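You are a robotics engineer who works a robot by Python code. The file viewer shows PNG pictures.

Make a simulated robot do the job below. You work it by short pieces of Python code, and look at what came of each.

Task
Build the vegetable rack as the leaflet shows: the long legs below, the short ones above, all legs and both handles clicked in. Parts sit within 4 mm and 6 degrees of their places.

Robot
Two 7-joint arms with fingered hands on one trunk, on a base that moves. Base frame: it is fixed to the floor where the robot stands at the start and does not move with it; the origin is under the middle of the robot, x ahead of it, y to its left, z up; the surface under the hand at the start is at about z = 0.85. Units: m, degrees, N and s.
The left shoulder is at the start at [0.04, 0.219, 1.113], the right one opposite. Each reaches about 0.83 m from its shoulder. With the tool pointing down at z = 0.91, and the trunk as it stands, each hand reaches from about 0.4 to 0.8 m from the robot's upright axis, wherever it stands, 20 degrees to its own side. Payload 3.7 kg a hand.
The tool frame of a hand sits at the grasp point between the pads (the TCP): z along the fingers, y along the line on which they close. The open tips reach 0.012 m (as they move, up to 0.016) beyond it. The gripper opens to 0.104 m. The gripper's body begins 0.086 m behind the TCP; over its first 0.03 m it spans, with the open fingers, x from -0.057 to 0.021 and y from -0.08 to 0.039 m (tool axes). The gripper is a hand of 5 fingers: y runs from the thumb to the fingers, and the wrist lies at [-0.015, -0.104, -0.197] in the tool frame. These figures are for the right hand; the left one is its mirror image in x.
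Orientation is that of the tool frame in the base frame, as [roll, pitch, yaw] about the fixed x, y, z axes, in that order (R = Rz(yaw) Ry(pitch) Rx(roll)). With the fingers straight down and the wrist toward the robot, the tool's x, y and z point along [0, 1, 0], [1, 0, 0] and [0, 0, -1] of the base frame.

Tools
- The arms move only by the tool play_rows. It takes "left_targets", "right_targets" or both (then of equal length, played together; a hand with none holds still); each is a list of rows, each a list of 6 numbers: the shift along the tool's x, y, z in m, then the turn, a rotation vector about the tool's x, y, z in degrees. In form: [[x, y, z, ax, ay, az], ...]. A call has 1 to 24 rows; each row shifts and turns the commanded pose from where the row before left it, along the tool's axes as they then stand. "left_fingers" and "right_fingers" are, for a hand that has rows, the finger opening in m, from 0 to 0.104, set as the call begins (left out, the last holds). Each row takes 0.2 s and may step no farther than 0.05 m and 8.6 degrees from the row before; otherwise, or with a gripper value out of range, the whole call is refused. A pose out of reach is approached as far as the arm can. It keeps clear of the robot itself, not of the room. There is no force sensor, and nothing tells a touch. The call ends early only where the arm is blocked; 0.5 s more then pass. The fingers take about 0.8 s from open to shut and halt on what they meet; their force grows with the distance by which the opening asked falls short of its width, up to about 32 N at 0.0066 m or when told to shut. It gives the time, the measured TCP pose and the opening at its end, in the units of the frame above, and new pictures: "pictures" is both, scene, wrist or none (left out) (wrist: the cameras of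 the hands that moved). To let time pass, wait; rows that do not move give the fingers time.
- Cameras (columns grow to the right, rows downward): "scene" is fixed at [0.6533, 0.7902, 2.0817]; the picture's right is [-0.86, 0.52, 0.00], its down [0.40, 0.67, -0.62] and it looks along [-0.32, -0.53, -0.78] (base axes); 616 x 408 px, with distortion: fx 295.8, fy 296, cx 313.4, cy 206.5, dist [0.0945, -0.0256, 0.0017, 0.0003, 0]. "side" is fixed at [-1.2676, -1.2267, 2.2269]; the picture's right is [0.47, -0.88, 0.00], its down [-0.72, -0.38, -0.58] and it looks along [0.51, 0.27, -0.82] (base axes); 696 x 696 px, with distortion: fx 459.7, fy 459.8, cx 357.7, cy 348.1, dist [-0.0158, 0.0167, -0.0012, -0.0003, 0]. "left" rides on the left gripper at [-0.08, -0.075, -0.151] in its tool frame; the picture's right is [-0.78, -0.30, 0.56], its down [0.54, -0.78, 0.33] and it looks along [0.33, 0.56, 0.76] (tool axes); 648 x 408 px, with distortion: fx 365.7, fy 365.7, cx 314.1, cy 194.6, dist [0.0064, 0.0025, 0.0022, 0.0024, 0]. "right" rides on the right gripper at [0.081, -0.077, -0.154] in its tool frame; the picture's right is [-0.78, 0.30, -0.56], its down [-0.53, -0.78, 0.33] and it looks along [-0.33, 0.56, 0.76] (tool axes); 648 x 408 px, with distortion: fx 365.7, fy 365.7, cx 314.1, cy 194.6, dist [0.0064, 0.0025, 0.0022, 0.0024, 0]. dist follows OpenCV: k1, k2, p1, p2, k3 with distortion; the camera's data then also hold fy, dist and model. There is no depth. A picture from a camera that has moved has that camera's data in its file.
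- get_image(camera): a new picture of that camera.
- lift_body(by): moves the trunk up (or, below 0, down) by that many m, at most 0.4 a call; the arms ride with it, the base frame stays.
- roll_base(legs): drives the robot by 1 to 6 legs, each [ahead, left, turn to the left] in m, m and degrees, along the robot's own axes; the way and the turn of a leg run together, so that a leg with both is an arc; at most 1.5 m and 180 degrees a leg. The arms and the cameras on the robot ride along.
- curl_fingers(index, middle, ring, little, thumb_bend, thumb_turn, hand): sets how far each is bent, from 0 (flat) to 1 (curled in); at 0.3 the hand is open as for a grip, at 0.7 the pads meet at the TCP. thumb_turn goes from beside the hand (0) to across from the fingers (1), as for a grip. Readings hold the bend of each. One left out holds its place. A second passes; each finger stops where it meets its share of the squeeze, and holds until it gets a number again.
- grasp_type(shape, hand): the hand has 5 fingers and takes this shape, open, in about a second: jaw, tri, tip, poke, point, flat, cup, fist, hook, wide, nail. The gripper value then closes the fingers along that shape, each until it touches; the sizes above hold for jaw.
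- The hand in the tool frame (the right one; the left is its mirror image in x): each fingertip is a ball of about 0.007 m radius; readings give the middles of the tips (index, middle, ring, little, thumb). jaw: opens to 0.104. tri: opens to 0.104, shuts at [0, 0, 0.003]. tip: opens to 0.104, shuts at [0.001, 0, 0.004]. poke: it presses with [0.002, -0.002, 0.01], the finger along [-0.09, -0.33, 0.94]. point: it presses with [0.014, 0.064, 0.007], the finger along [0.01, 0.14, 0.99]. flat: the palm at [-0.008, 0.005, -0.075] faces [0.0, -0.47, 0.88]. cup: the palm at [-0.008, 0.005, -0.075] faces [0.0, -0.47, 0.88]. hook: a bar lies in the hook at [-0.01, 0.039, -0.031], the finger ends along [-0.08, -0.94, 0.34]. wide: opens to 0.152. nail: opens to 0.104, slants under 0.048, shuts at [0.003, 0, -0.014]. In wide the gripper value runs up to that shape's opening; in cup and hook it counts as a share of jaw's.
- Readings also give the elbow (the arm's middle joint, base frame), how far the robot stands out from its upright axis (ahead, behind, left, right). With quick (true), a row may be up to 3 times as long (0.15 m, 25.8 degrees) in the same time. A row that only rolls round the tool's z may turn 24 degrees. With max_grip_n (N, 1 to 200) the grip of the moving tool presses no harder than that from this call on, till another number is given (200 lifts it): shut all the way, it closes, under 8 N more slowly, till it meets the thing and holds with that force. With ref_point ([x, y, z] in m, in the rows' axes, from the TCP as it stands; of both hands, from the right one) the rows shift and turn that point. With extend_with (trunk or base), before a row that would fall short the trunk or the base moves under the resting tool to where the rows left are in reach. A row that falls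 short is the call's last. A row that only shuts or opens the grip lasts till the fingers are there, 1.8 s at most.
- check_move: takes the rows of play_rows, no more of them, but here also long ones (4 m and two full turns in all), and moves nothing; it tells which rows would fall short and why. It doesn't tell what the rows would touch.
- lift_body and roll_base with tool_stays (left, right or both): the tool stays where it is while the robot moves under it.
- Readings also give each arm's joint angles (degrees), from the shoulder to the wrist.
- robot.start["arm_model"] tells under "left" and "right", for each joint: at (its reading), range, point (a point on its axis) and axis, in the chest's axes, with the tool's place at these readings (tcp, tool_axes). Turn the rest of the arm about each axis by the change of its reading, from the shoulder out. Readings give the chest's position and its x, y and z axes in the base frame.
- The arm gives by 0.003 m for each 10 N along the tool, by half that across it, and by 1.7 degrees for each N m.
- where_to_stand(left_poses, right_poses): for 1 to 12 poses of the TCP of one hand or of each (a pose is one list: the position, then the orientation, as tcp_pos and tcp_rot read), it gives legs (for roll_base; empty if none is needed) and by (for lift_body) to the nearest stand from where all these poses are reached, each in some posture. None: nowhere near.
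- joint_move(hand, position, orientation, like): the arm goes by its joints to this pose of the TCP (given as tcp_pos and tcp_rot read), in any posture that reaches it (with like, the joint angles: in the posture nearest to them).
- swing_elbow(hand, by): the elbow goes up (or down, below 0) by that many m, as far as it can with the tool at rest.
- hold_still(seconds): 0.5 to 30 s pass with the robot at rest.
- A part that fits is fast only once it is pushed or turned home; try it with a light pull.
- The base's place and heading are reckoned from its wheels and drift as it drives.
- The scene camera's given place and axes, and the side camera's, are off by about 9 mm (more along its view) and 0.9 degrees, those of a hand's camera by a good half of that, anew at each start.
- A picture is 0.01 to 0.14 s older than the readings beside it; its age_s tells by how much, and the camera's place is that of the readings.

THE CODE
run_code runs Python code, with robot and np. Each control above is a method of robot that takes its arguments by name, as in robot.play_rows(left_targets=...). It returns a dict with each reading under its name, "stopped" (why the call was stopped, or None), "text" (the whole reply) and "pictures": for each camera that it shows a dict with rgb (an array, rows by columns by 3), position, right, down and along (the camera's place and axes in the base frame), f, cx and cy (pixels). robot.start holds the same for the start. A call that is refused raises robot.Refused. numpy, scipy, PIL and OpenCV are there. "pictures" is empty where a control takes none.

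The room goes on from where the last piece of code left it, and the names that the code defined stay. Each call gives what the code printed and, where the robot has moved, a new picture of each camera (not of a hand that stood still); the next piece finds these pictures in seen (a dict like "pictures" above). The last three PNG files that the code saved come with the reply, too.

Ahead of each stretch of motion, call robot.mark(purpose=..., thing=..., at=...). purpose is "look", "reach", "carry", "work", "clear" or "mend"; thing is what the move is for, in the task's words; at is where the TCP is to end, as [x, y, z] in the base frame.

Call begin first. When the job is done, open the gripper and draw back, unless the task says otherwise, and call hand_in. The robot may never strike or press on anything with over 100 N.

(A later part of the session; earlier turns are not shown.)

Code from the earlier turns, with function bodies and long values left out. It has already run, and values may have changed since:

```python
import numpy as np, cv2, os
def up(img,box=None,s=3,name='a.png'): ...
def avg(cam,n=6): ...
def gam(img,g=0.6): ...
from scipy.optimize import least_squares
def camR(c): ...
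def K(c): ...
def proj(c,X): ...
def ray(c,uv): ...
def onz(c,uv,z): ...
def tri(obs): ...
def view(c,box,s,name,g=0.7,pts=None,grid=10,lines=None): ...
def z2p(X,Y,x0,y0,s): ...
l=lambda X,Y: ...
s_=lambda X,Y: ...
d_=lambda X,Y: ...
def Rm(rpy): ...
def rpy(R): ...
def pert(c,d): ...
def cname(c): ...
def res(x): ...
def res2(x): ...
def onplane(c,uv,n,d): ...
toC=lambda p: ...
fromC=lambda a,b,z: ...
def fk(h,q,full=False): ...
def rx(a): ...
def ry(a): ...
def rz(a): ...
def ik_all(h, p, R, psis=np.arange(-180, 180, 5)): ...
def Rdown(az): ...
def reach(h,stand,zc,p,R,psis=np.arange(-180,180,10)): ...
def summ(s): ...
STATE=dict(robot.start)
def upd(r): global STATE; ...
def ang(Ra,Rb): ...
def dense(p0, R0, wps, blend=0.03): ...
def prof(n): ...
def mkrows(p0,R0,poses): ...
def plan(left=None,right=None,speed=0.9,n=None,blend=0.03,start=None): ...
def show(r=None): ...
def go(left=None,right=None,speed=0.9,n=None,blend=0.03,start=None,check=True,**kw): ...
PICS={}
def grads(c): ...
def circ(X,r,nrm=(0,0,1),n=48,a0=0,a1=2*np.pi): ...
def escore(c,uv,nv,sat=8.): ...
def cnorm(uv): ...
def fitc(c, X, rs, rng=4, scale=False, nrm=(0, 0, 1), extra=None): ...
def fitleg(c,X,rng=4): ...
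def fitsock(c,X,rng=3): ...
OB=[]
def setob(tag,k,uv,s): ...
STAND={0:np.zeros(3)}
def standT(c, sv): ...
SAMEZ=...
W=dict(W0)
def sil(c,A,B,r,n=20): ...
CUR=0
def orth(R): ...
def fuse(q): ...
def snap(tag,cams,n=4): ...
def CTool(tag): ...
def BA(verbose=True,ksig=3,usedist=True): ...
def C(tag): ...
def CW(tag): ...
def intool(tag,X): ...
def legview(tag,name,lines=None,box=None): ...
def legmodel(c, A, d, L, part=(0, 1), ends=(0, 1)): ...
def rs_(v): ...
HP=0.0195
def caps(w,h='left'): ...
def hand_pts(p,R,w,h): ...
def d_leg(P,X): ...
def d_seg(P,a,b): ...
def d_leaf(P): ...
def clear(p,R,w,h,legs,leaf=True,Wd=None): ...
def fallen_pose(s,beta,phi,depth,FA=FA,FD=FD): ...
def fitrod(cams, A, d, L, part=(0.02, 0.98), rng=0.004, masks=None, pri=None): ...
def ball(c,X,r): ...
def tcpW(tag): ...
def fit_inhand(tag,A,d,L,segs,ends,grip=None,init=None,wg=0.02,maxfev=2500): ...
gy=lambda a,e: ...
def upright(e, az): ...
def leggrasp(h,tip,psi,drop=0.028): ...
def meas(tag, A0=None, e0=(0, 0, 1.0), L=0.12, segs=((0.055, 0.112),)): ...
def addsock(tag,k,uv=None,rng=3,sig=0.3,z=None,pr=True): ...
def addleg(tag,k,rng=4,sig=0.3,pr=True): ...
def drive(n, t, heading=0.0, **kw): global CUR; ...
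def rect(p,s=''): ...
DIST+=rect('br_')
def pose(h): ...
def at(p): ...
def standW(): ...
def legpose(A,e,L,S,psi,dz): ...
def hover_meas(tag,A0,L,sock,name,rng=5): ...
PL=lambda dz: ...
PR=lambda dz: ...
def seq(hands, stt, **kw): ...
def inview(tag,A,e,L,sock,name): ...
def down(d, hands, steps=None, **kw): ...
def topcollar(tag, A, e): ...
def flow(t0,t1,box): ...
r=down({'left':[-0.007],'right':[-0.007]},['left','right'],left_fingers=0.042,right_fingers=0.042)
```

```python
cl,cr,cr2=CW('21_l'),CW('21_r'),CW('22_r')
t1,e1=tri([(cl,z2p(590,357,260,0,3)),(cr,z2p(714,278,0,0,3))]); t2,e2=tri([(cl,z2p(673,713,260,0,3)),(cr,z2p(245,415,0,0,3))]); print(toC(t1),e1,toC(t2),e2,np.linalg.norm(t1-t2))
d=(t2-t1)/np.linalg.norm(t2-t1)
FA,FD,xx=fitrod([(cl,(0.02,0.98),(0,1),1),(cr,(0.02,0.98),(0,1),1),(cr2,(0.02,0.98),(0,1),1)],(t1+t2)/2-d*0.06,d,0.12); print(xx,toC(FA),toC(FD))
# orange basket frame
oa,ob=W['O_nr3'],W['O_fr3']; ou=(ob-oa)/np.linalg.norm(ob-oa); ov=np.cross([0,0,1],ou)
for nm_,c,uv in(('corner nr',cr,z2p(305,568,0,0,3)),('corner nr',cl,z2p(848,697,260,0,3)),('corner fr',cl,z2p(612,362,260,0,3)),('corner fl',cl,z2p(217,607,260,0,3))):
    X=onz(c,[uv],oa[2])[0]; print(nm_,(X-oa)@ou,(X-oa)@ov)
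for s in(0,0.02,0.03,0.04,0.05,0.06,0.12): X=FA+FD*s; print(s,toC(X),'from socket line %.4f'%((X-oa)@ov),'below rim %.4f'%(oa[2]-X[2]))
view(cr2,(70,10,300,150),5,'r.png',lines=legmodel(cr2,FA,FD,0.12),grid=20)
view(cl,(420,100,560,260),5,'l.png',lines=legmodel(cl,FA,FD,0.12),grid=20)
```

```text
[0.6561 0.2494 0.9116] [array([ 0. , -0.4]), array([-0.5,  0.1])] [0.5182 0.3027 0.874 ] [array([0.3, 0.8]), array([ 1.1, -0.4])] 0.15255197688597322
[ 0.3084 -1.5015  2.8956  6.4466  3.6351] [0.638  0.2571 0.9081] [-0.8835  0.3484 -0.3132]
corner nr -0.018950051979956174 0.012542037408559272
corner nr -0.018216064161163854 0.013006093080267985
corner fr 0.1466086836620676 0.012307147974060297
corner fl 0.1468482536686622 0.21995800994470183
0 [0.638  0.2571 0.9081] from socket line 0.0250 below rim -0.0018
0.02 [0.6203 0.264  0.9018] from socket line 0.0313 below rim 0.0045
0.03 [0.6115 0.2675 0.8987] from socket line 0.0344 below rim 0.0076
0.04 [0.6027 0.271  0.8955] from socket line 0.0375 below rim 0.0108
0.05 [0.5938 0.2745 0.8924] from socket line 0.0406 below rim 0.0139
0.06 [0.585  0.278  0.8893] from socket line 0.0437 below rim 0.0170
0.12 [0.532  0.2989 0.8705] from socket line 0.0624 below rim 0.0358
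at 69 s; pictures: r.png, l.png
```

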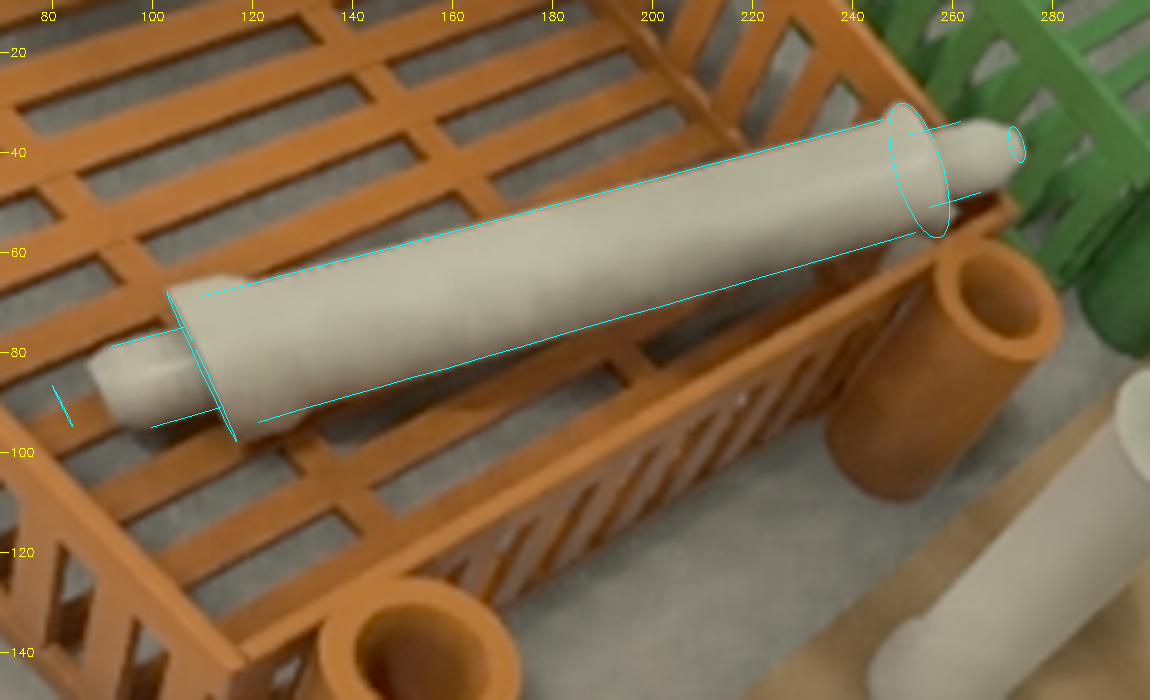

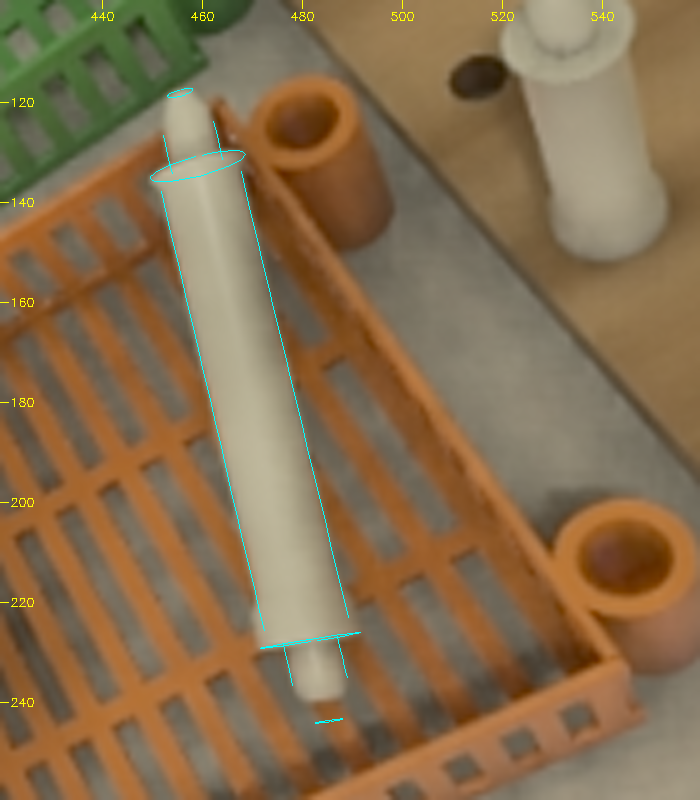

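```python
def lying_pose(s,beta,alpha,depth,FA,FD):
    # left hand, tool +x toward the leg's lower (near) end
    slope=np.degrees(np.arcsin(-FD[2])); az=np.degrees(np.arctan2(FD[1],FD[0]))
    R=Rdown(az-90)@ry(np.radians(-slope+(90-alpha)))@rx(np.radians(beta))
    return FA+FD*s-R@np.array([0.001,0,0.0035-depth]),R
wallA,wallB=oa+ov*0.0128-ou*0.018,oa+ov*0.0128+ou*0.147
def d_wall(P): 
    u=(P-wallA)@ov; return np.hypot(np.maximum(np.abs(u)-0.0015,0),np.maximum(P[:,2]-wallA[2],0))
for s in(0.052,0.06):
  for beta in(0,-10,-20):
    p,R=lying_pose(s,beta,80,0.002,FA,FD); N,P,Rr=hand_pts(p,R,0.022,'left'); d=d_wall(P)-Rr
    print(s,beta,(R.T@FD).round(2),'z',toC(R[:,2]).round(2),'wall %.1f%s'%(d.min()*1000,N[d.argmin()]),'floor %.1f'%((P[:,2]-Rr).min()*1000-859),clear(p,R,0.03,'left',['B1','B3','A3'],False))
p,R=lying_pose(0.058,-15,80,0.002,FA,FD)
e80=R.T@FD
for sb in((0.03,0.06),(-0.03,0.06),(-0.03,0.12)):
    sw=tuple(fromC(*sb,0)[:2])+(-6.4,)
    print(sb,'L pick',summ(reach('left',sw,1.228,p,R)),'| up',summ(reach('left',sw,1.228,fromC(0.52,sb[1]+0.25,1.13),upright(e80,35))),'| R A3',summ(reach('right',sw,1.228,W['A3']-[0,0,0.04],Rdown(5))))
for psi in(0,10,20,30): print(psi,clear(W['A3']-[0,0,0.04],Rdown(psi-6.4),0.04,'right',['A2','A4','B3']),clear(W['A3']+[0,0,0.035],Rdown(psi-6.4),0.04,'right',[]))
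```

```text
0.052 0 [ 0.98 -0.    0.17] z [ 0.13 -0.05 -0.99] wall -3.9t floor 21.9 {'B1': '41wrist', 'B3': '29t', 'A3': '54cam'}
0.052 -10 [ 0.98 -0.03  0.17] z [ 0.2   0.11 -0.97] wall -9.4t floor 20.2 {'B1': '20wrist', 'B3': '17wrist', 'A3': '24cam'}
0.052 -20 [ 0.98 -0.06  0.16] z [ 0.25  0.27 -0.93] wall -13.0t floor 17.1 {'B1': '3wrist', 'B3': '10wrist', 'A3': '-4cam'}
0.06 0 [ 0.98 -0.    0.17] z [ 0.13 -0.05 -0.99] wall -3.5t floor 19.4 {'B1': '37wrist', 'B3': '33t', 'A3': '52cam'}
0.06 -10 [ 0.98 -0.03  0.17] z [ 0.2   0.11 -0.97] wall -8.0t floor 17.7 {'B1': '14wrist', 'B3': '23wrist', 'A3': '21cam'}
0.06 -20 [ 0.98 -0.06  0.16] z [ 0.25  0.27 -0.93] wall -10.7t floor 14.6 {'B1': '-5wrist', 'B3': '15wrist', 'A3': '-9cam'}
(0.03, 0.06) L pick psi120 m20 q[  91   17 -127   84   56  -91  150] | up psi-20 m11 q[ 18 -11  34 133  37 -78  45] | R A3 psi90 m32 q[ 85   9 -93  82  51 -69  70]
(-0.03, 0.06) L pick psi110 m25 q[  83   15 -115   66   49  -90  136] | up psi0 m22 q[ 17   6  19 122  35 -62  60] | R A3 psi90 m26 q[ 85   3 -93  63  56 -62  58]
(-0.03, 0.12) L pick psi110 m23 q[  82    5 -115   59   52  -92  136] | up psi0 m22 q[ 17   6  19 122  35 -62  60] | R A3 psi90 m37 q[ 85  14 -92  73  56 -62  57]
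0 {'A2': '8t', 'A4': '6i', 'B3': '53i', 'leaf': '17pl'} {'leaf': '16pl'}
10 {'A2': '8t', 'A4': '4m', 'B3': '48i', 'leaf': '15pl'} {'leaf': '22pl'}
20 {'A2': '10t', 'A4': '3m', 'B3': '43i', 'leaf': '12pl'} {'leaf': '28pl'}
30 {'A2': '13t', 'A4': '1r', 'B3': '38i', 'leaf': '5wrist'} {'leaf': '33pl'}
at 69 s; pictures: none, as the robot has not moved
```

```python
r=upd(robot.lift_body(by=0.115)); show(); print(r['trunk travel left (down, up)'])
snap('36',['left','right'],3)
for t,k,S in(('36_l','Lfl','br_fl'),('36_r','Lfr','br_fr')):
    W[k]=W[S]+[0,0,0.1395]; ln=addleg(t,k,rng=6)
    view(CW(t),(300,200,520,380) if t[-1]=='l' else (120,200,340,380),5,t+'.png',grid=20,lines=ln+legmodel(CW(t),W[S],np.array([0,0,1.]),0.12,ends=(0,)),g=0.55)
zl=pose('left')[0][2]
r=go(left=[(fromC(0.51,-0.445,zl+0.005),Rdown(-6.4))],right=[(fromC(0.51,-0.69,zl+0.005),Rdown(0))],speed=0.8)
snap('37',['left','right'],3)
robot.mark(purpose='reach',thing='long leg',at=at(W['A3']-[0,0,0.04]))
r=drive(-0.03,0.07); show()
snap('38',['left','right'],3)
```

```text
t=71.0 stopped: None base [-0.0588, -0.687, -5.6] chest [-0.0506, -0.6869, 1.2266]
  left [0.5777, -0.4938, 1.106] [178.6, -2.6, 73.5] w 0.0434 q [121.5, 44.2, -124.3, 86.7, 90.8, -47.6, 32.3] el [0.2344, -0.2887, 1.3424]
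  right [0.5512, -0.7562, 1.1133] [-179.6, -2.7, 93.9] w 0.042 q [96.6, 16.6, -84.1, 76.3, -113.0, 73.8, -126.4] el [0.261, -1.0108, 1.2673]
[-0.465, 0.006]
36_l Lfl [0.1 1.9] 2.08
36_r Lfr [ 1.7 -0.7] 2.05
left rows 5 err mm [1.  0.  0.8] deg 0.22
right rows 5 err mm [-0.4  0.4  0.2] deg 0.60
drove [-0.047  0.771] -0.8 now [-0.024  0.067  0.   ] -8.0 None
t=78.3 stopped: None base [-0.0168, 0.0696, -8.0] chest [-0.0104, 0.0707, 1.2283]
  left [0.5023, 0.2517, 1.1106] [-179.9, 0.1, 81.5] w 0.0434 q [129.8, 58.8, -122.5, 116.7, 77.1, -62.2, 60.0] el [0.2304, 0.5216, 1.3375]
  right [0.4649, 0.0109, 1.1123] [179.6, 0.1, 87.6] w 0.0419 q [99.6, 20.3, -85.7, 106.1, -116.2, 88.5, -99.8] el [0.2837, -0.2866, 1.2799]
at 78 s; pictures: scene, right, left, side, 36_l.png, 36_r.png
```

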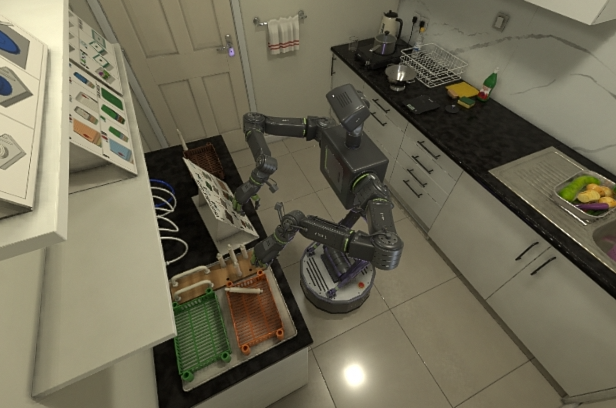

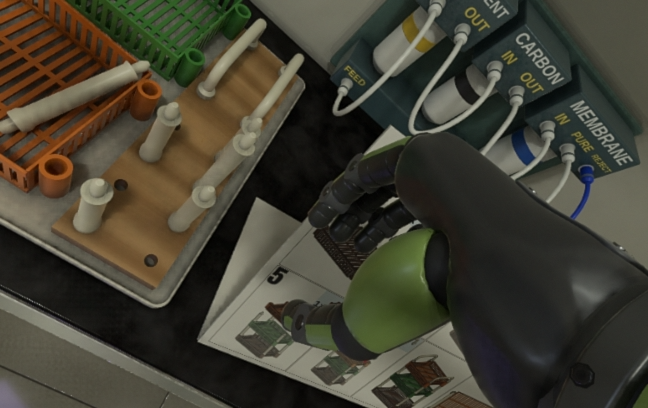

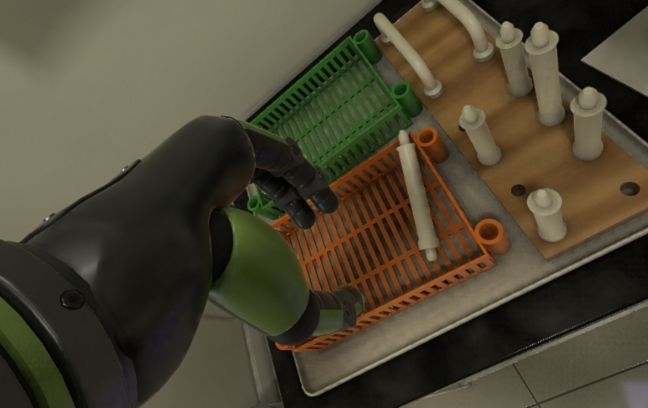

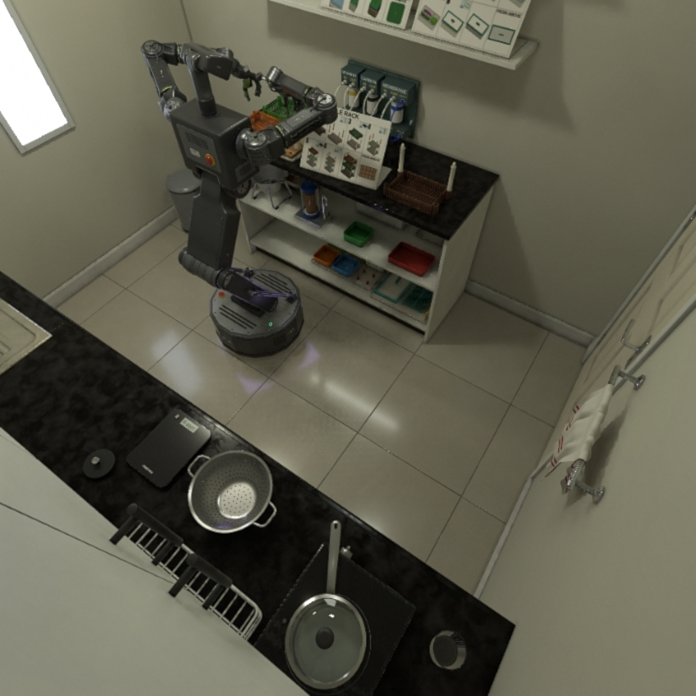

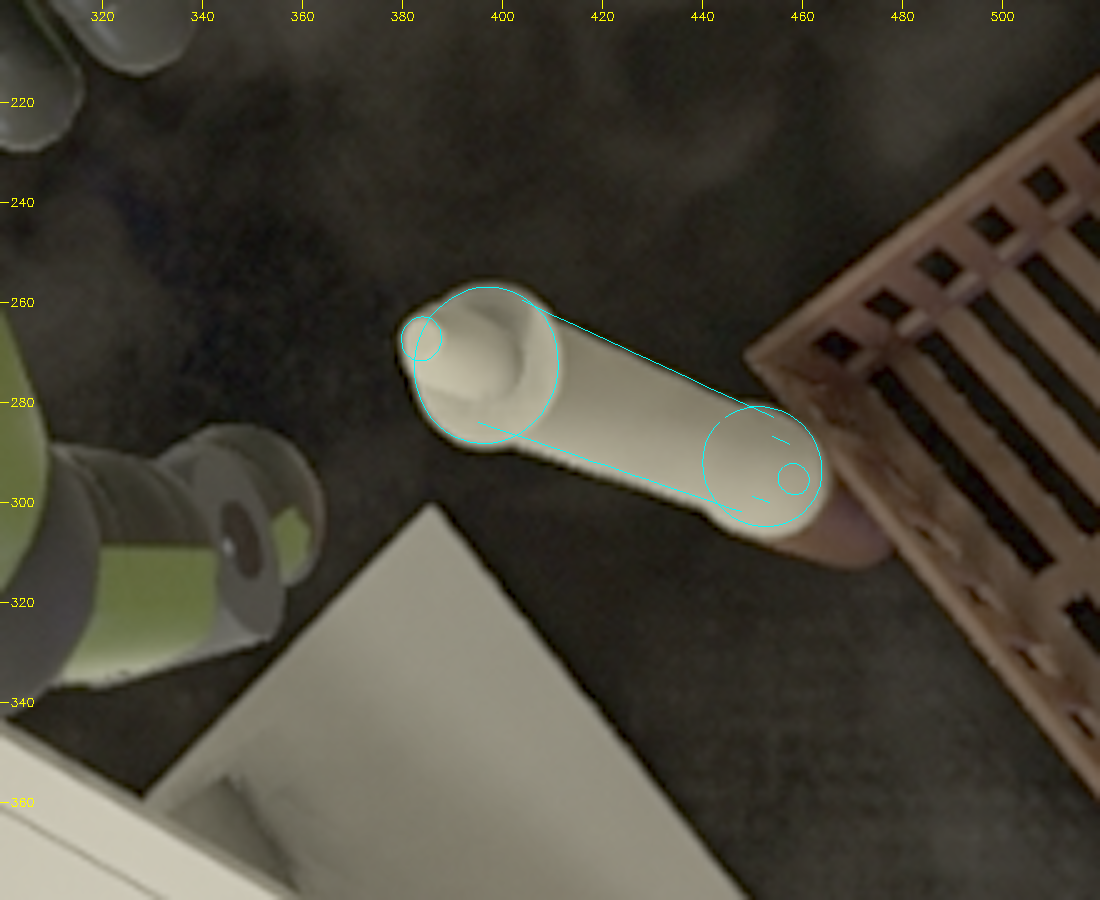

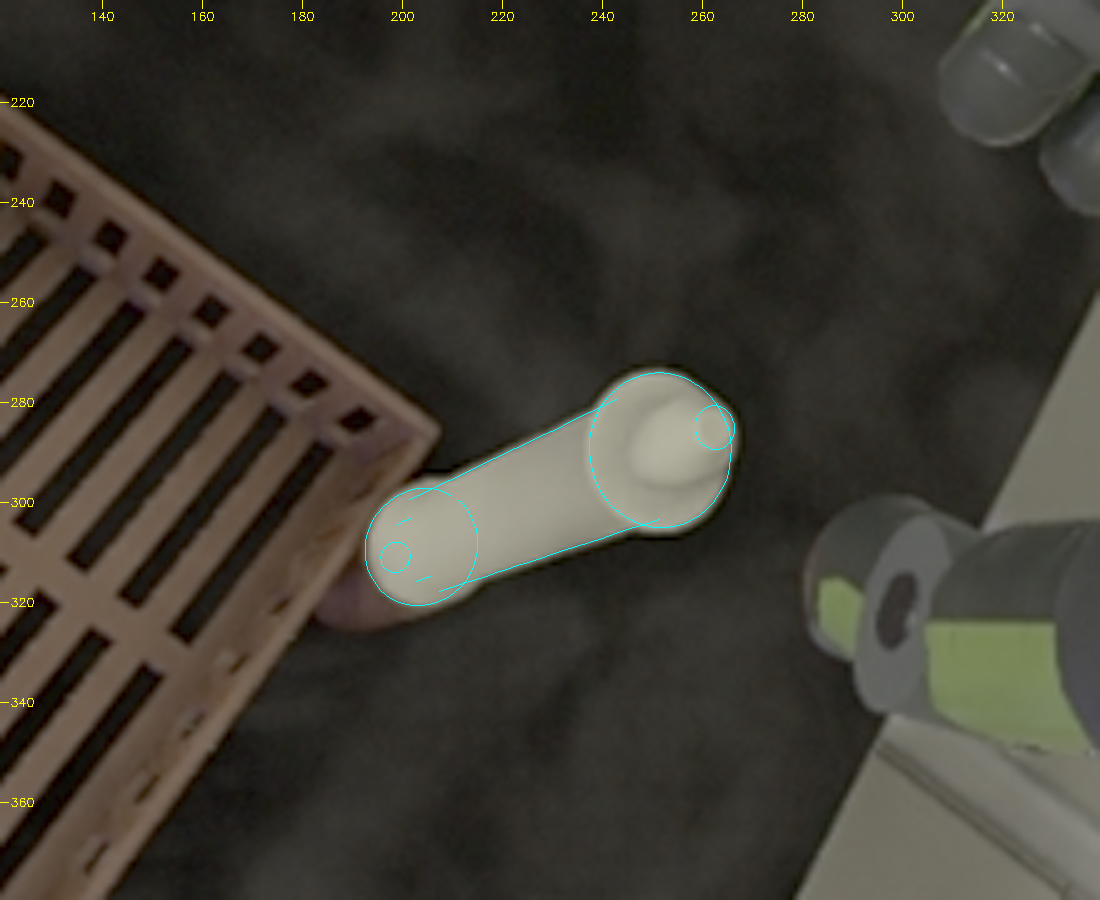

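```python
import time
def coarse(obs):
    def f(sv): return np.concatenate([proj(standT(C(t),sv),W[k])[0]-np.array(uv,float) for t,k,uv in obs])
    s=least_squares(f,STAND[CUR]); STAND[CUR]=s.x; print('stand',s.x,np.degrees(s.x[2]).round(2),'rms %.1f'%np.sqrt((s.fun**2).mean()))
OB[:]=[o_ for o_ in OB if o_[1] not in('Lfl','Lfr')]
coarse([('38_l','O_nr3',(489,232)),('38_l','G_fr',(363,37)),('38_r','O_nr3',(57,166)),('38_r','G_nr',(196,55))])
for t,ss,ls in(('38_l',['O_nr3','O_fr3','G_nr','G_fr'],['B1','B3','A2','A3','A4']),('38_r',['O_nr3','O_fr3','G_nr','G_fr'],['B1','B3','A2','A3'])):
    for k in ss: addsock(t,k)
    for k in ls: addleg(t,k,3)
setob('38_r','leafBL',np.array([198.,341.]),1.0)
t0=time.time(); o=BA(ksig=5); print(time.time()-t0,STAND[CUR],standW())
cl,cr=CW('38_l'),CW('38_r')
def legmodel(c,A,d,L,part=(0,1),ends=(0,1)):
    # A: top face of the upper collar, d toward the lower end
    out=sil(c,A+d*(0.004+part[0]*(L-0.016)),A+d*(0.004+part[1]*(L-0.016)),0.0094)
    if 0 in ends: out+=[proj(c,circ(A,0.0112,d)),proj(c,circ(A-d*HP,0.003,d))]+sil(c,A,A-d*0.010,0.0057,5)
    if 1 in ends: out+=[proj(c,circ(A+d*L,0.0112,d))]+sil(c,A+d*(L-0.009),A+d*L,0.0112,5)+sil(c,A+d*L,A+d*(L+0.009),0.0057,5)
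    return out
FA,FD,xx=fitrod([(cl,(0.02,0.98),(0,1),1),(cr,(0.02,0.98),(0,1),1),(CW('21_l'),(0.02,0.98),(0,1),1),(CW('21_r'),(0.02,0.98),(0,1),1),(CW('22_r'),(0.02,0.98),(0,1),1)],FA,FD,0.12); print(xx,toC(FA),toC(FD))
view(cl,(370,110,510,280),5,'l.png',lines=legmodel(cl,FA,FD,0.12),grid=20)
view(cr,(0,30,200,200),5,'r.png',lines=legmodel(cr,FA,FD,0.12),grid=20)
```

```text
stand [ 0.0028 -0.0018  0.0067] 0.38 rms 1.6
38_l O_nr3 [0.7 0.3] 1.88
38_l O_fr3 [0.1 0.4] 1.87
38_l G_nr [-0.2  0.5] 1.66
38_l G_fr [-0.6  0.6] 1.93
38_l B1 [0.6 0.2] 1.87
38_l B3 [0.4 0.6] 1.45
38_l A2 [ 0.5 -0.4] 1.87
38_l A3 [0.2 0.1] 1.94
38_l A4 [0.1 0.1] 1.88
38_r O_nr3 [-0.8 -1.4] 2.0
38_r O_fr3 [-0.8 -1.3] 1.93
38_r G_nr [-1.  -1.6] 1.75
38_r G_fr [-0.9 -1.7] 1.9
38_r B1 [-0.7 -1.6] 1.91
38_r B3 [-0.9 -1.4] 1.59
38_r A2 [-0.5 -1.6] 1.56
38_r A3 [-1.1 -1.6] 1.41
left [ -4.7   4.5 -16.1] [-0.19 -0.51 -0.2 ] +- [0.6 0.4 0.7] [0.07 0.09 0.1 ]
right [ -2.   -0.6 -12.5] [0.12 0.24 0.25] +- [0.7 0.6 0.8] [0.11 0.1  0.12]
0_r 3 rms 0.52 worst br_nl [-1.  -0.8] pose noise [0.  0.  0.1] [-0.01 -0.01  0.01]
38_l 9 rms 0.12 worst B3 [-0.1 -0.3] pose noise [ 0.3  0.3 -0.1] [ 0.04 -0.02  0.01]
38_r 9 rms 0.13 worst leafBL [-0.2  0.3] pose noise [-0.3 -0.3  0.1] [-0.03  0.05  0.  ]
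1.4489235877990723 [ 0.0026 -0.0004  0.0032] (np.float64(-0.014224239115850287), np.float64(0.06919645031778848), np.float64(-7.814699438550554))
[-0.1988 -0.2274 -0.2    -0.3414  0.1387] [0.6378 0.257  0.9083] [-0.8837  0.3487 -0.3123]
at 78 s; pictures: l.png, r.png
```

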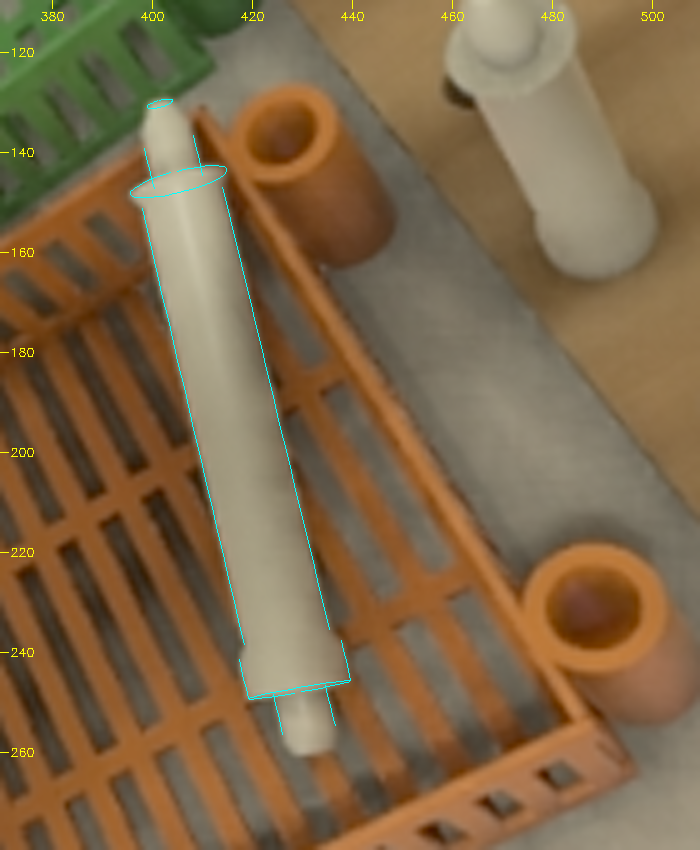

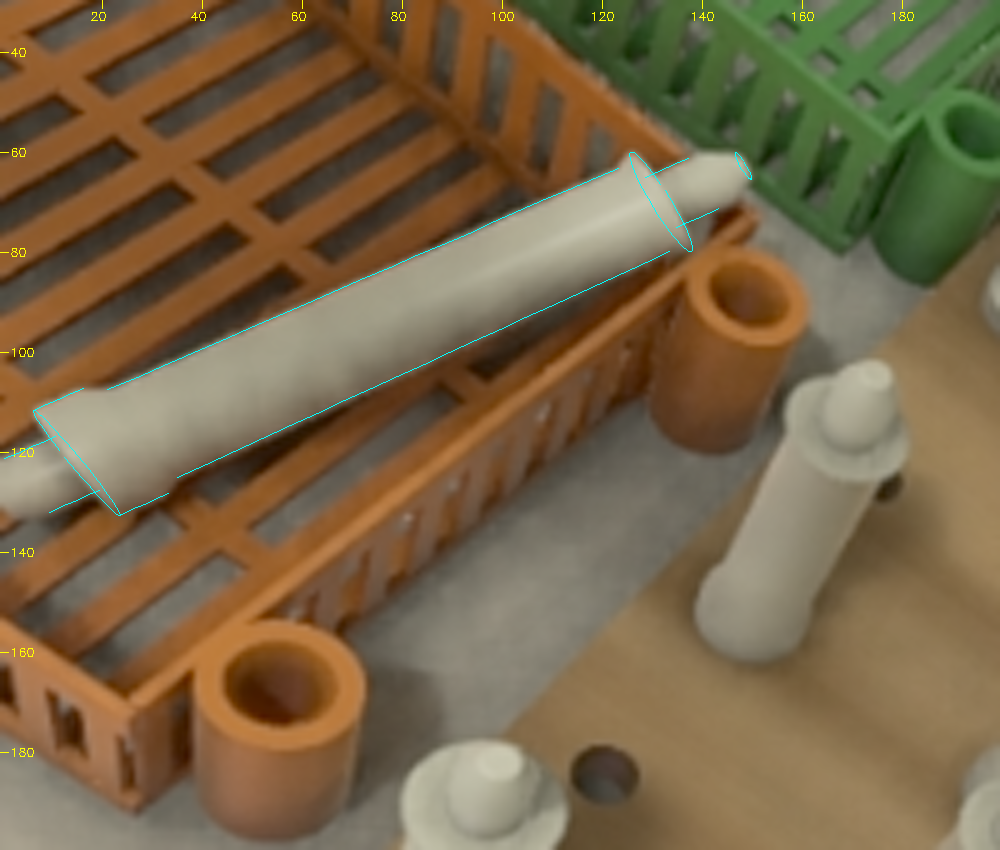

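```python
oa,ob=W['O_nr3'],W['O_fr3']; ou=(ob-oa)/np.linalg.norm(ob-oa); ov=np.cross([0,0,1],ou)
wallA=oa+ov*0.0128-ou*0.018
for s in(0.052,0.056,0.06):
  for beta in(10,18,26):
    p,R=lying_pose(s,beta,82,0.002,FA,FD); out=[]
    for off in(0,0.002):
        N,P,Rr=hand_pts(p+R[:,1]*off,R,0.028,'left'); d=d_wall(P)-Rr; out.append('%.1f%s'%(d.min()*1000,N[d.argmin()]))
    print(s,beta,(R.T@FD).round(2),'z',toC(R[:,2]).round(2),'wall',out,'floor %.1f'%((P[:,2]-Rr).min()*1000-859),summ(reach('left',standW(),1.228,p,R)))
```

```text
0.052 10 [0.99 0.02 0.14] z [ 0.1  -0.23 -0.97] wall ['-2.0t', '-0.1t'] floor 17.7 psi100 m38 q[  83   29 -103   73   59  -77  124]
0.052 18 [0.99 0.04 0.13] z [ 0.04 -0.35 -0.94] wall ['-1.3t', '0.5t'] floor 14.6 psi100 m43 q[  83   32 -102   71   67  -72  118]
0.052 26 [0.99 0.06 0.13] z [-0.01 -0.47 -0.88] wall ['-0.2t', '1.4t'] floor 11.7 psi100 m45 q[  83   33 -102   67   76  -67  110]
0.056 10 [0.99 0.02 0.14] z [ 0.1  -0.23 -0.97] wall ['-0.7t', '1.1t'] floor 16.5 psi100 m38 q[  83   30 -103   74 -121   77  -55]
0.056 18 [0.99 0.04 0.13] z [ 0.04 -0.35 -0.94] wall ['-0.0t', '1.7t'] floor 13.4 psi100 m43 q[  83   32 -102   72   67  -72  118]
0.056 26 [0.99 0.06 0.13] z [-0.01 -0.47 -0.88] wall ['1.0t', '2.7t'] floor 10.4 psi100 m45 q[  83   34 -102   68   76  -67  110]
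0.06 10 [0.99 0.02 0.14] z [ 0.1  -0.23 -0.97] wall ['0.2t', '1.4t'] floor 15.2 psi100 m38 q[  83   31 -103   75   59  -77  125]
0.06 18 [0.99 0.04 0.13] z [ 0.04 -0.35 -0.94] wall ['1.2t', '3.0t'] floor 12.1 psi100 m43 q[  83   33 -102   73 -113   72  -61]
0.06 26 [0.99 0.06 0.13] z [-0.01 -0.47 -0.88] wall ['2.3t', '3.9t'] floor 9.2 psi100 m45 q[  83   35 -102   70   76  -67  111]
at 78 s; pictures: none, as the robot has not moved
```

```python
pg,Rg=lying_pose(0.058,20,82,0.002,FA,FD); pg=pg+Rg[:,1]*0.001
robot.mark(purpose='mend',thing='fallen long leg',at=at(pg))
wl=[(pg-Rg[:,2]*0.11,Rg),(pg-Rg[:,2]*0.05,Rg)]
r=go(left=wl,left_fingers=0.028,start={'left':tcpW('38_l')}); show()
snap('39',['left'],3)
ln=[]
for k in('O_nr3','O_nl3'): 
    u=proj(CW('39_l'),W[k])[0]; print(k,u)
    if 20<u[0]<628 and 20<u[1]<388: ln+=addsock('39_l',k,rng=4)
view(CW('39_l'),(200,60,648,408),3,'l.png',lines=ln+legmodel(CW('39_l'),FA,FD,0.12),grid=20,pts=proj(CW('39_l'),[W[k] for k in('O_fr3','O_nr3','O_nl3','B1','B3')]))
```

```text
left rows 13 err mm [ 1.4 -0.7 -2.2] deg 0.14
t=81.7 stopped: None base [-0.0167, 0.0696, -8.0] chest [-0.0108, 0.0696, 1.226]
  left [0.6151, 0.2277, 0.9354] [-159.9, 10.2, 151.8] w 0.0277 q [100.9, 33.4, -123.6, 76.8, 84.7, -62.8, 117.8] el [0.3447, 0.4057, 1.2666]
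  right [0.4655, 0.009, 1.1124] [179.6, 0.0, 87.6] w 0.0419 q [99.9, 20.3, -85.5, 106.2, -115.9, 88.7, -99.8] el [0.2772, -0.2822, 1.282]
O_nr3 [328.3991 424.1998]
O_nl3 [ 92.834 156.653]
39_l O_nl3 [1.6 0.7] 2.05
at 82 s; pictures: scene, left, side, l.png
```

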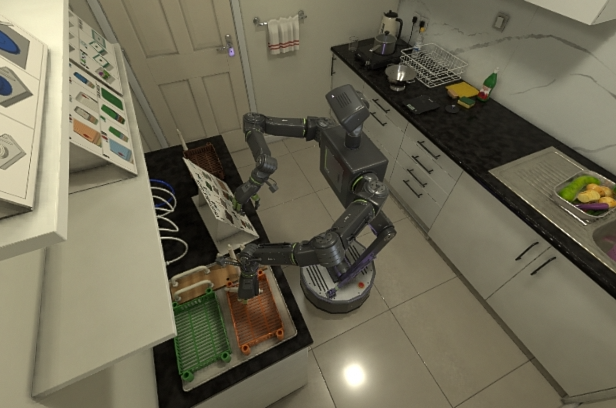

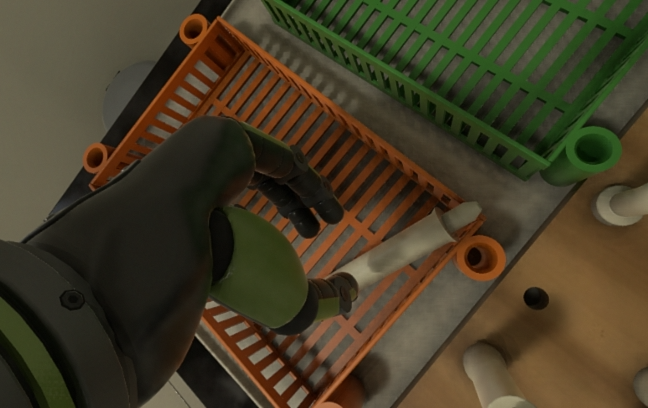

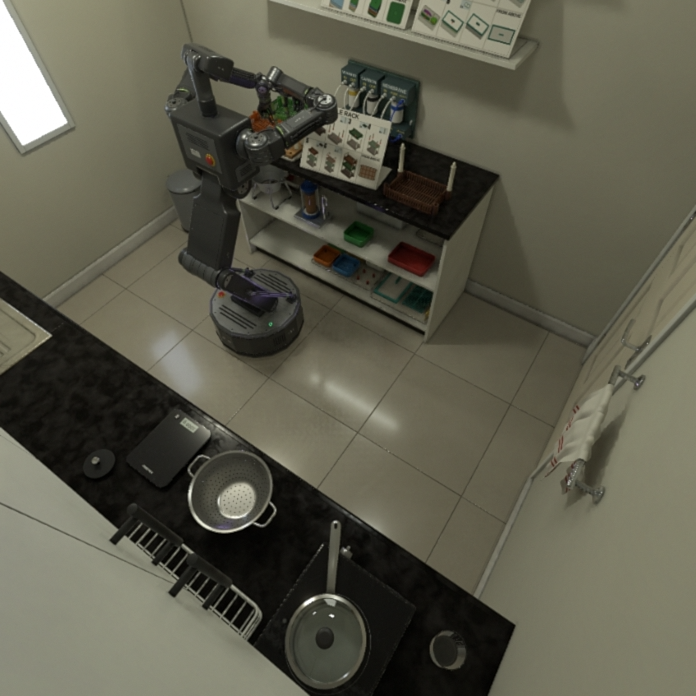

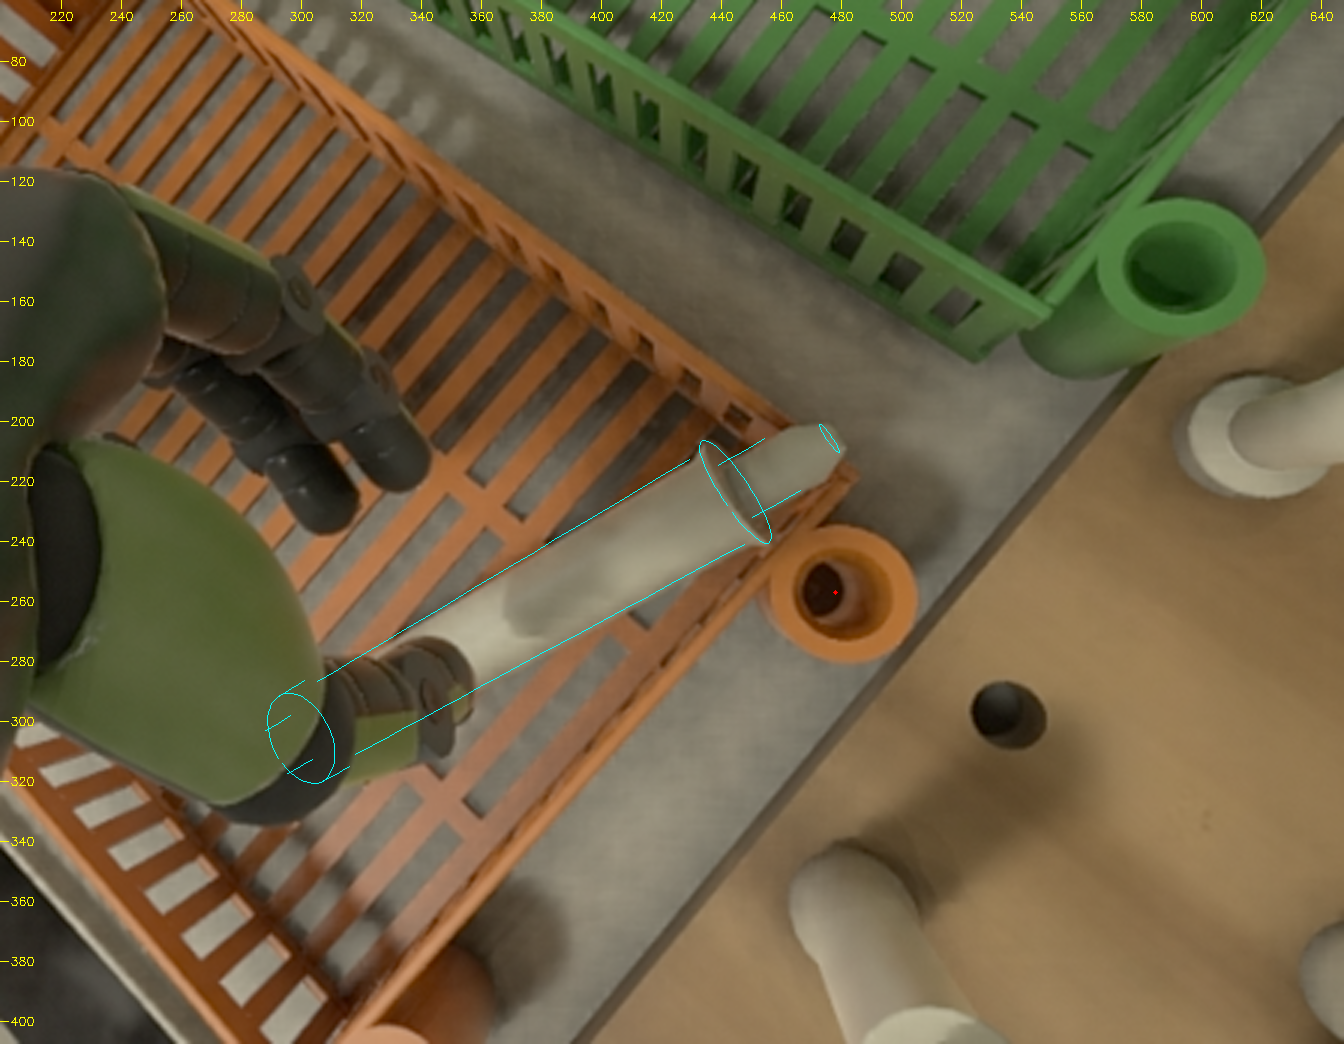

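```python
for k in('O_fr3','G_nr'): addsock('39_l',k,rng=4)
addsock('39_l','O_fl3',np.array([194.,29.])); SAMEZ[2].append('O_fl3'); DIST+=[d for d in rect('O_','3') if {d[0],d[1]}!={'O_nr3','O_fr3'}]
o=BA(ksig=5)
def half(tag,aim):
    p,R=tcpW(tag); return (p+aim[0])/2,orth(R+aim[1])
r=go(left=[(pg,Rg)],n=5,start={'left':half('39_l',wl[-1])})
snap('40',['left'],3)
for k in('O_fr3','G_nr','O_fl3','O_nl3'): 
    u=proj(CW('40_l'),W[k])[0]
    if 15<u[0]<633 and 15<u[1]<393: addsock('40_l',k,rng=4)
o=BA(ksig=5,verbose=False)
a=intool('40_l',FA); b=intool('40_l',FA+FD*0.12)
for x_ in(-0.006,0,0.011): print(x_,a+(b-a)*(x_-a[0])/(b[0]-a[0]))
gy=lambda a,e:(a+e*(0.002-a[0])/e[0])[1]+0.001
A_,e_,s_c,ln=fit_inhand('40_l',a,b-a,0.12,[(0.008,0.05)],(0,),gy); print(A_,e_,s_c,A_+e_*(-A_[0]/e_[0]),'was',a,(b-a)/0.12)
view(CTool('40_l'),(260,130,480,330),5,'l.png',lines=ln,grid=20)
```

```text
39_l O_fr3 [2.8 0.9] 1.68
39_l G_nr [3.  0.1] 1.48
39_l O_fl3 [-1.3 -0.5] 2.16
left [ -4.9   4.5 -16.2] [-0.16 -0.5  -0.21] +- [0.5 0.4 0.7] [0.07 0.08 0.1 ]
right [ -1.9  -0.7 -12.5] [0.11 0.28 0.24] +- [0.7 0.6 0.8] [0.1  0.1  0.12]
0_r 3 rms 0.54 worst br_nl [-1.  -0.8] pose noise [0. 0. 0.] [-0.01 -0.01  0.01]
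38_l 9 rms 0.12 worst B3 [-0.1 -0.3] pose noise [ 0.3  0.1 -0.1] [ 0.01 -0.01  0.  ]
38_r 9 rms 0.13 worst leafBL [-0.2  0.3] pose noise [-0.2 -0.5  0.1] [-0.05  0.04 -0.01]
39_l 4 rms 0.06 worst O_fr3 [-0.1 -0.1] pose noise [-0.1  0.4  0. ] [ 0.06  0.01 -0.03]
left rows 5 err mm [ 1.2 -0.8 -0.1] deg 0.31
40_l O_fr3 [ 0.1 -1. ] 1.43
40_l G_nr [-0.1 -0.1] 1.33
40_l O_nl3 [ 2.1 -0.6] 1.98
-0.006 [-0.006  -0.0014  0.0006]
0 [ 0.     -0.0011  0.0014]
0.011 [ 0.011  -0.0005  0.0029]
[-0.0561 -0.0047 -0.0082] [0.989  0.0527 0.1384] 8.355920328736339 [ 0.     -0.0017 -0.0004] was [-0.0555 -0.0038 -0.0061] [0.9899 0.0478 0.1332]
at 83 s; pictures: scene, left, side, l.png
```

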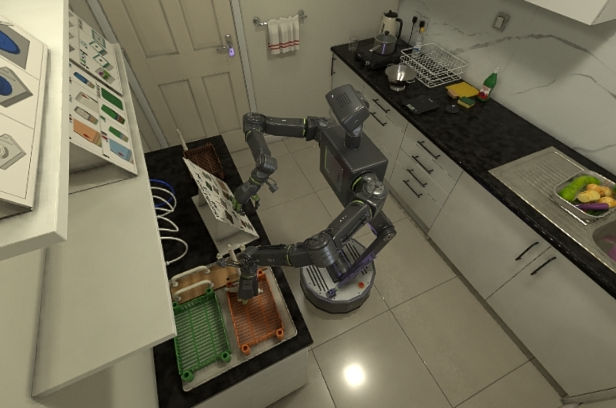

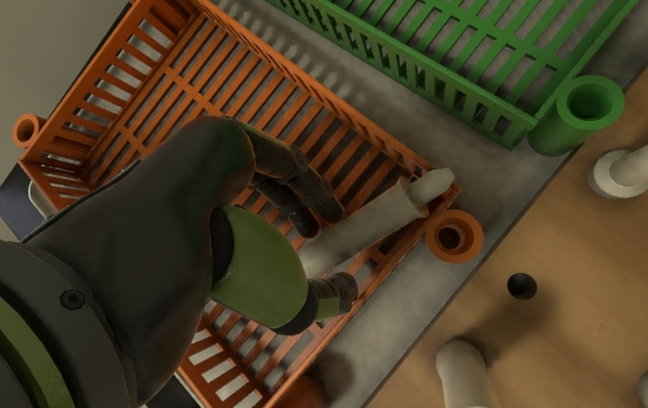

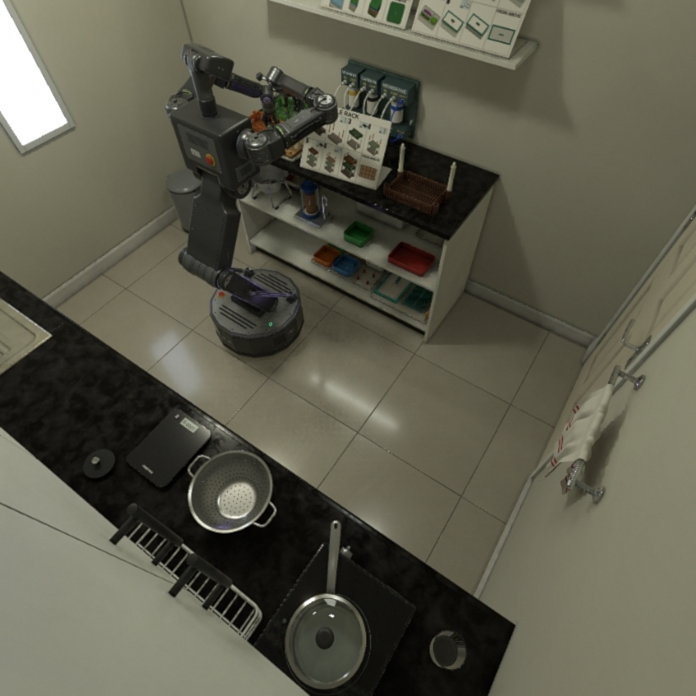

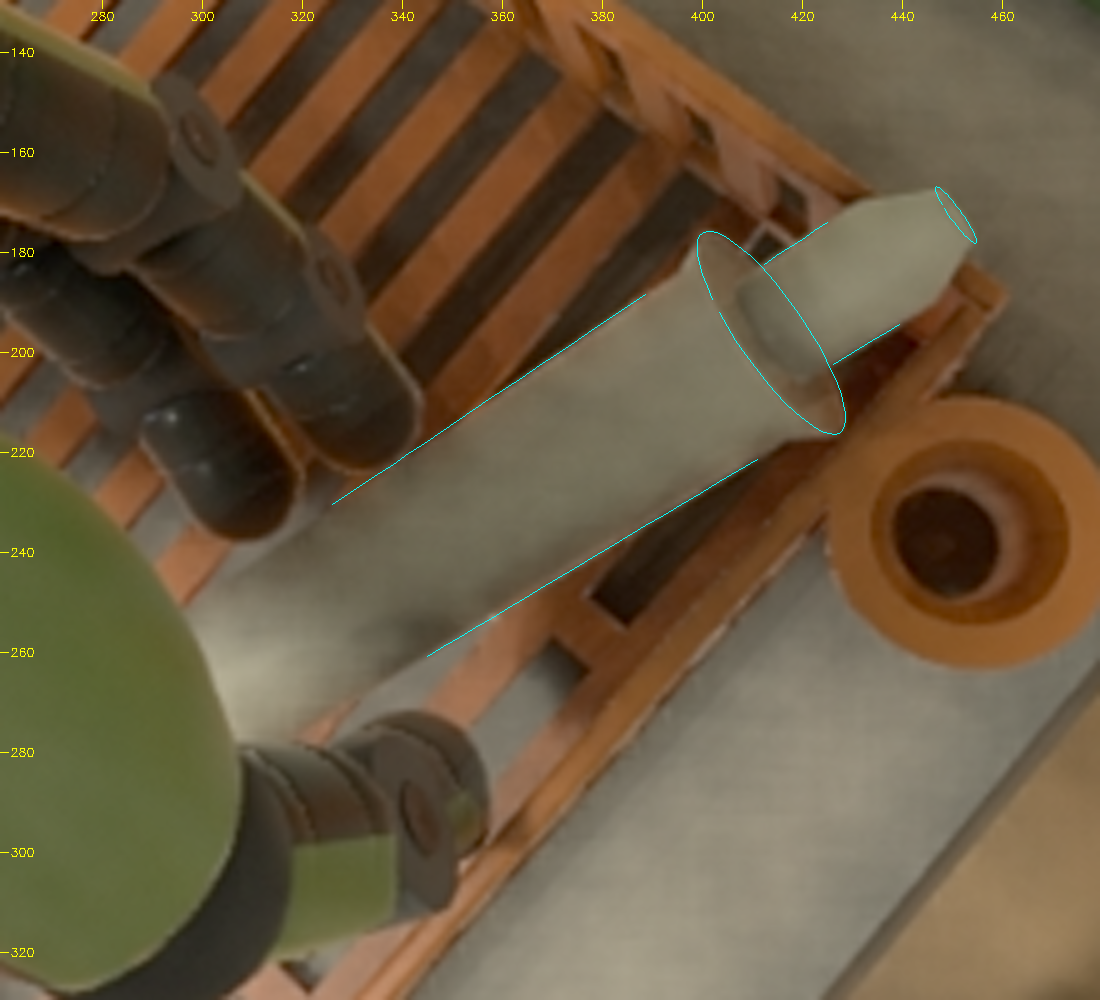

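```python
show()
```

```text
t=83.1 stopped: None base [-0.0167, 0.0696, -8.0] chest [-0.0106, 0.0694, 1.2259]
  left [0.6144, 0.2082, 0.8913] [-159.8, 10.1, 151.7] w 0.0277 q [95.1, 29.6, -123.3, 73.2, 82.1, -59.9, 120.7] el [0.355, 0.3822, 1.2431]
  right [0.4655, 0.0088, 1.1124] [179.6, 0.0, 87.6] w 0.0419 q [99.9, 20.3, -85.5, 106.2, -115.9, 88.7, -99.8] el [0.2772, -0.2822, 1.282]
at 83 s; pictures: none, as the robot has not moved
```

```python
snap('41',['left','scene','side','right'],3)
view(PICS['41_l'],(0,0,648,408),2,'a.png',grid=50)
view(PICS['41_s'],(150,60,470,330),4,'b.png',grid=20)
view(PICS['41_r'],(0,0,648,408),2,'c.png',grid=50)
print(STATE['left_fingertips'],{k:v for k,v in STATE.items() if 'bend' in k or 'finger' in k})
```

```text
[[-0.0085, 0.021, 0.0044], [0.0081, 0.0207, 0.0042], [0.025, -0.0072, -0.0554], [0.0375, -0.0079, -0.0608], [0.0, -0.0216, 0.0034]] {'left_bend': [0.59, 0.59, 0.95, 0.96, 0.59, 1.0], 'left_fingertips': [[-0.0085, 0.021, 0.0044], [0.0081, 0.0207, 0.0042], [0.025, -0.0072, -0.0554], [0.0375, -0.0079, -0.0608], [0.0, -0.0216, 0.0034]], 'right_bend': [0.53, 0.54, 0.54, 0.53, 0.55, 1.0], 'right_fingertips': [[0.0062, 0.029, 0.0033], [-0.011, 0.0283, 0.0039], [-0.0268, 0.0295, 0.0011], [-0.0428, 0.0301, -0.0122], [0.0002, -0.0286, 0.0023]]}
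at 83 s; pictures: a.png, b.png, c.png
```

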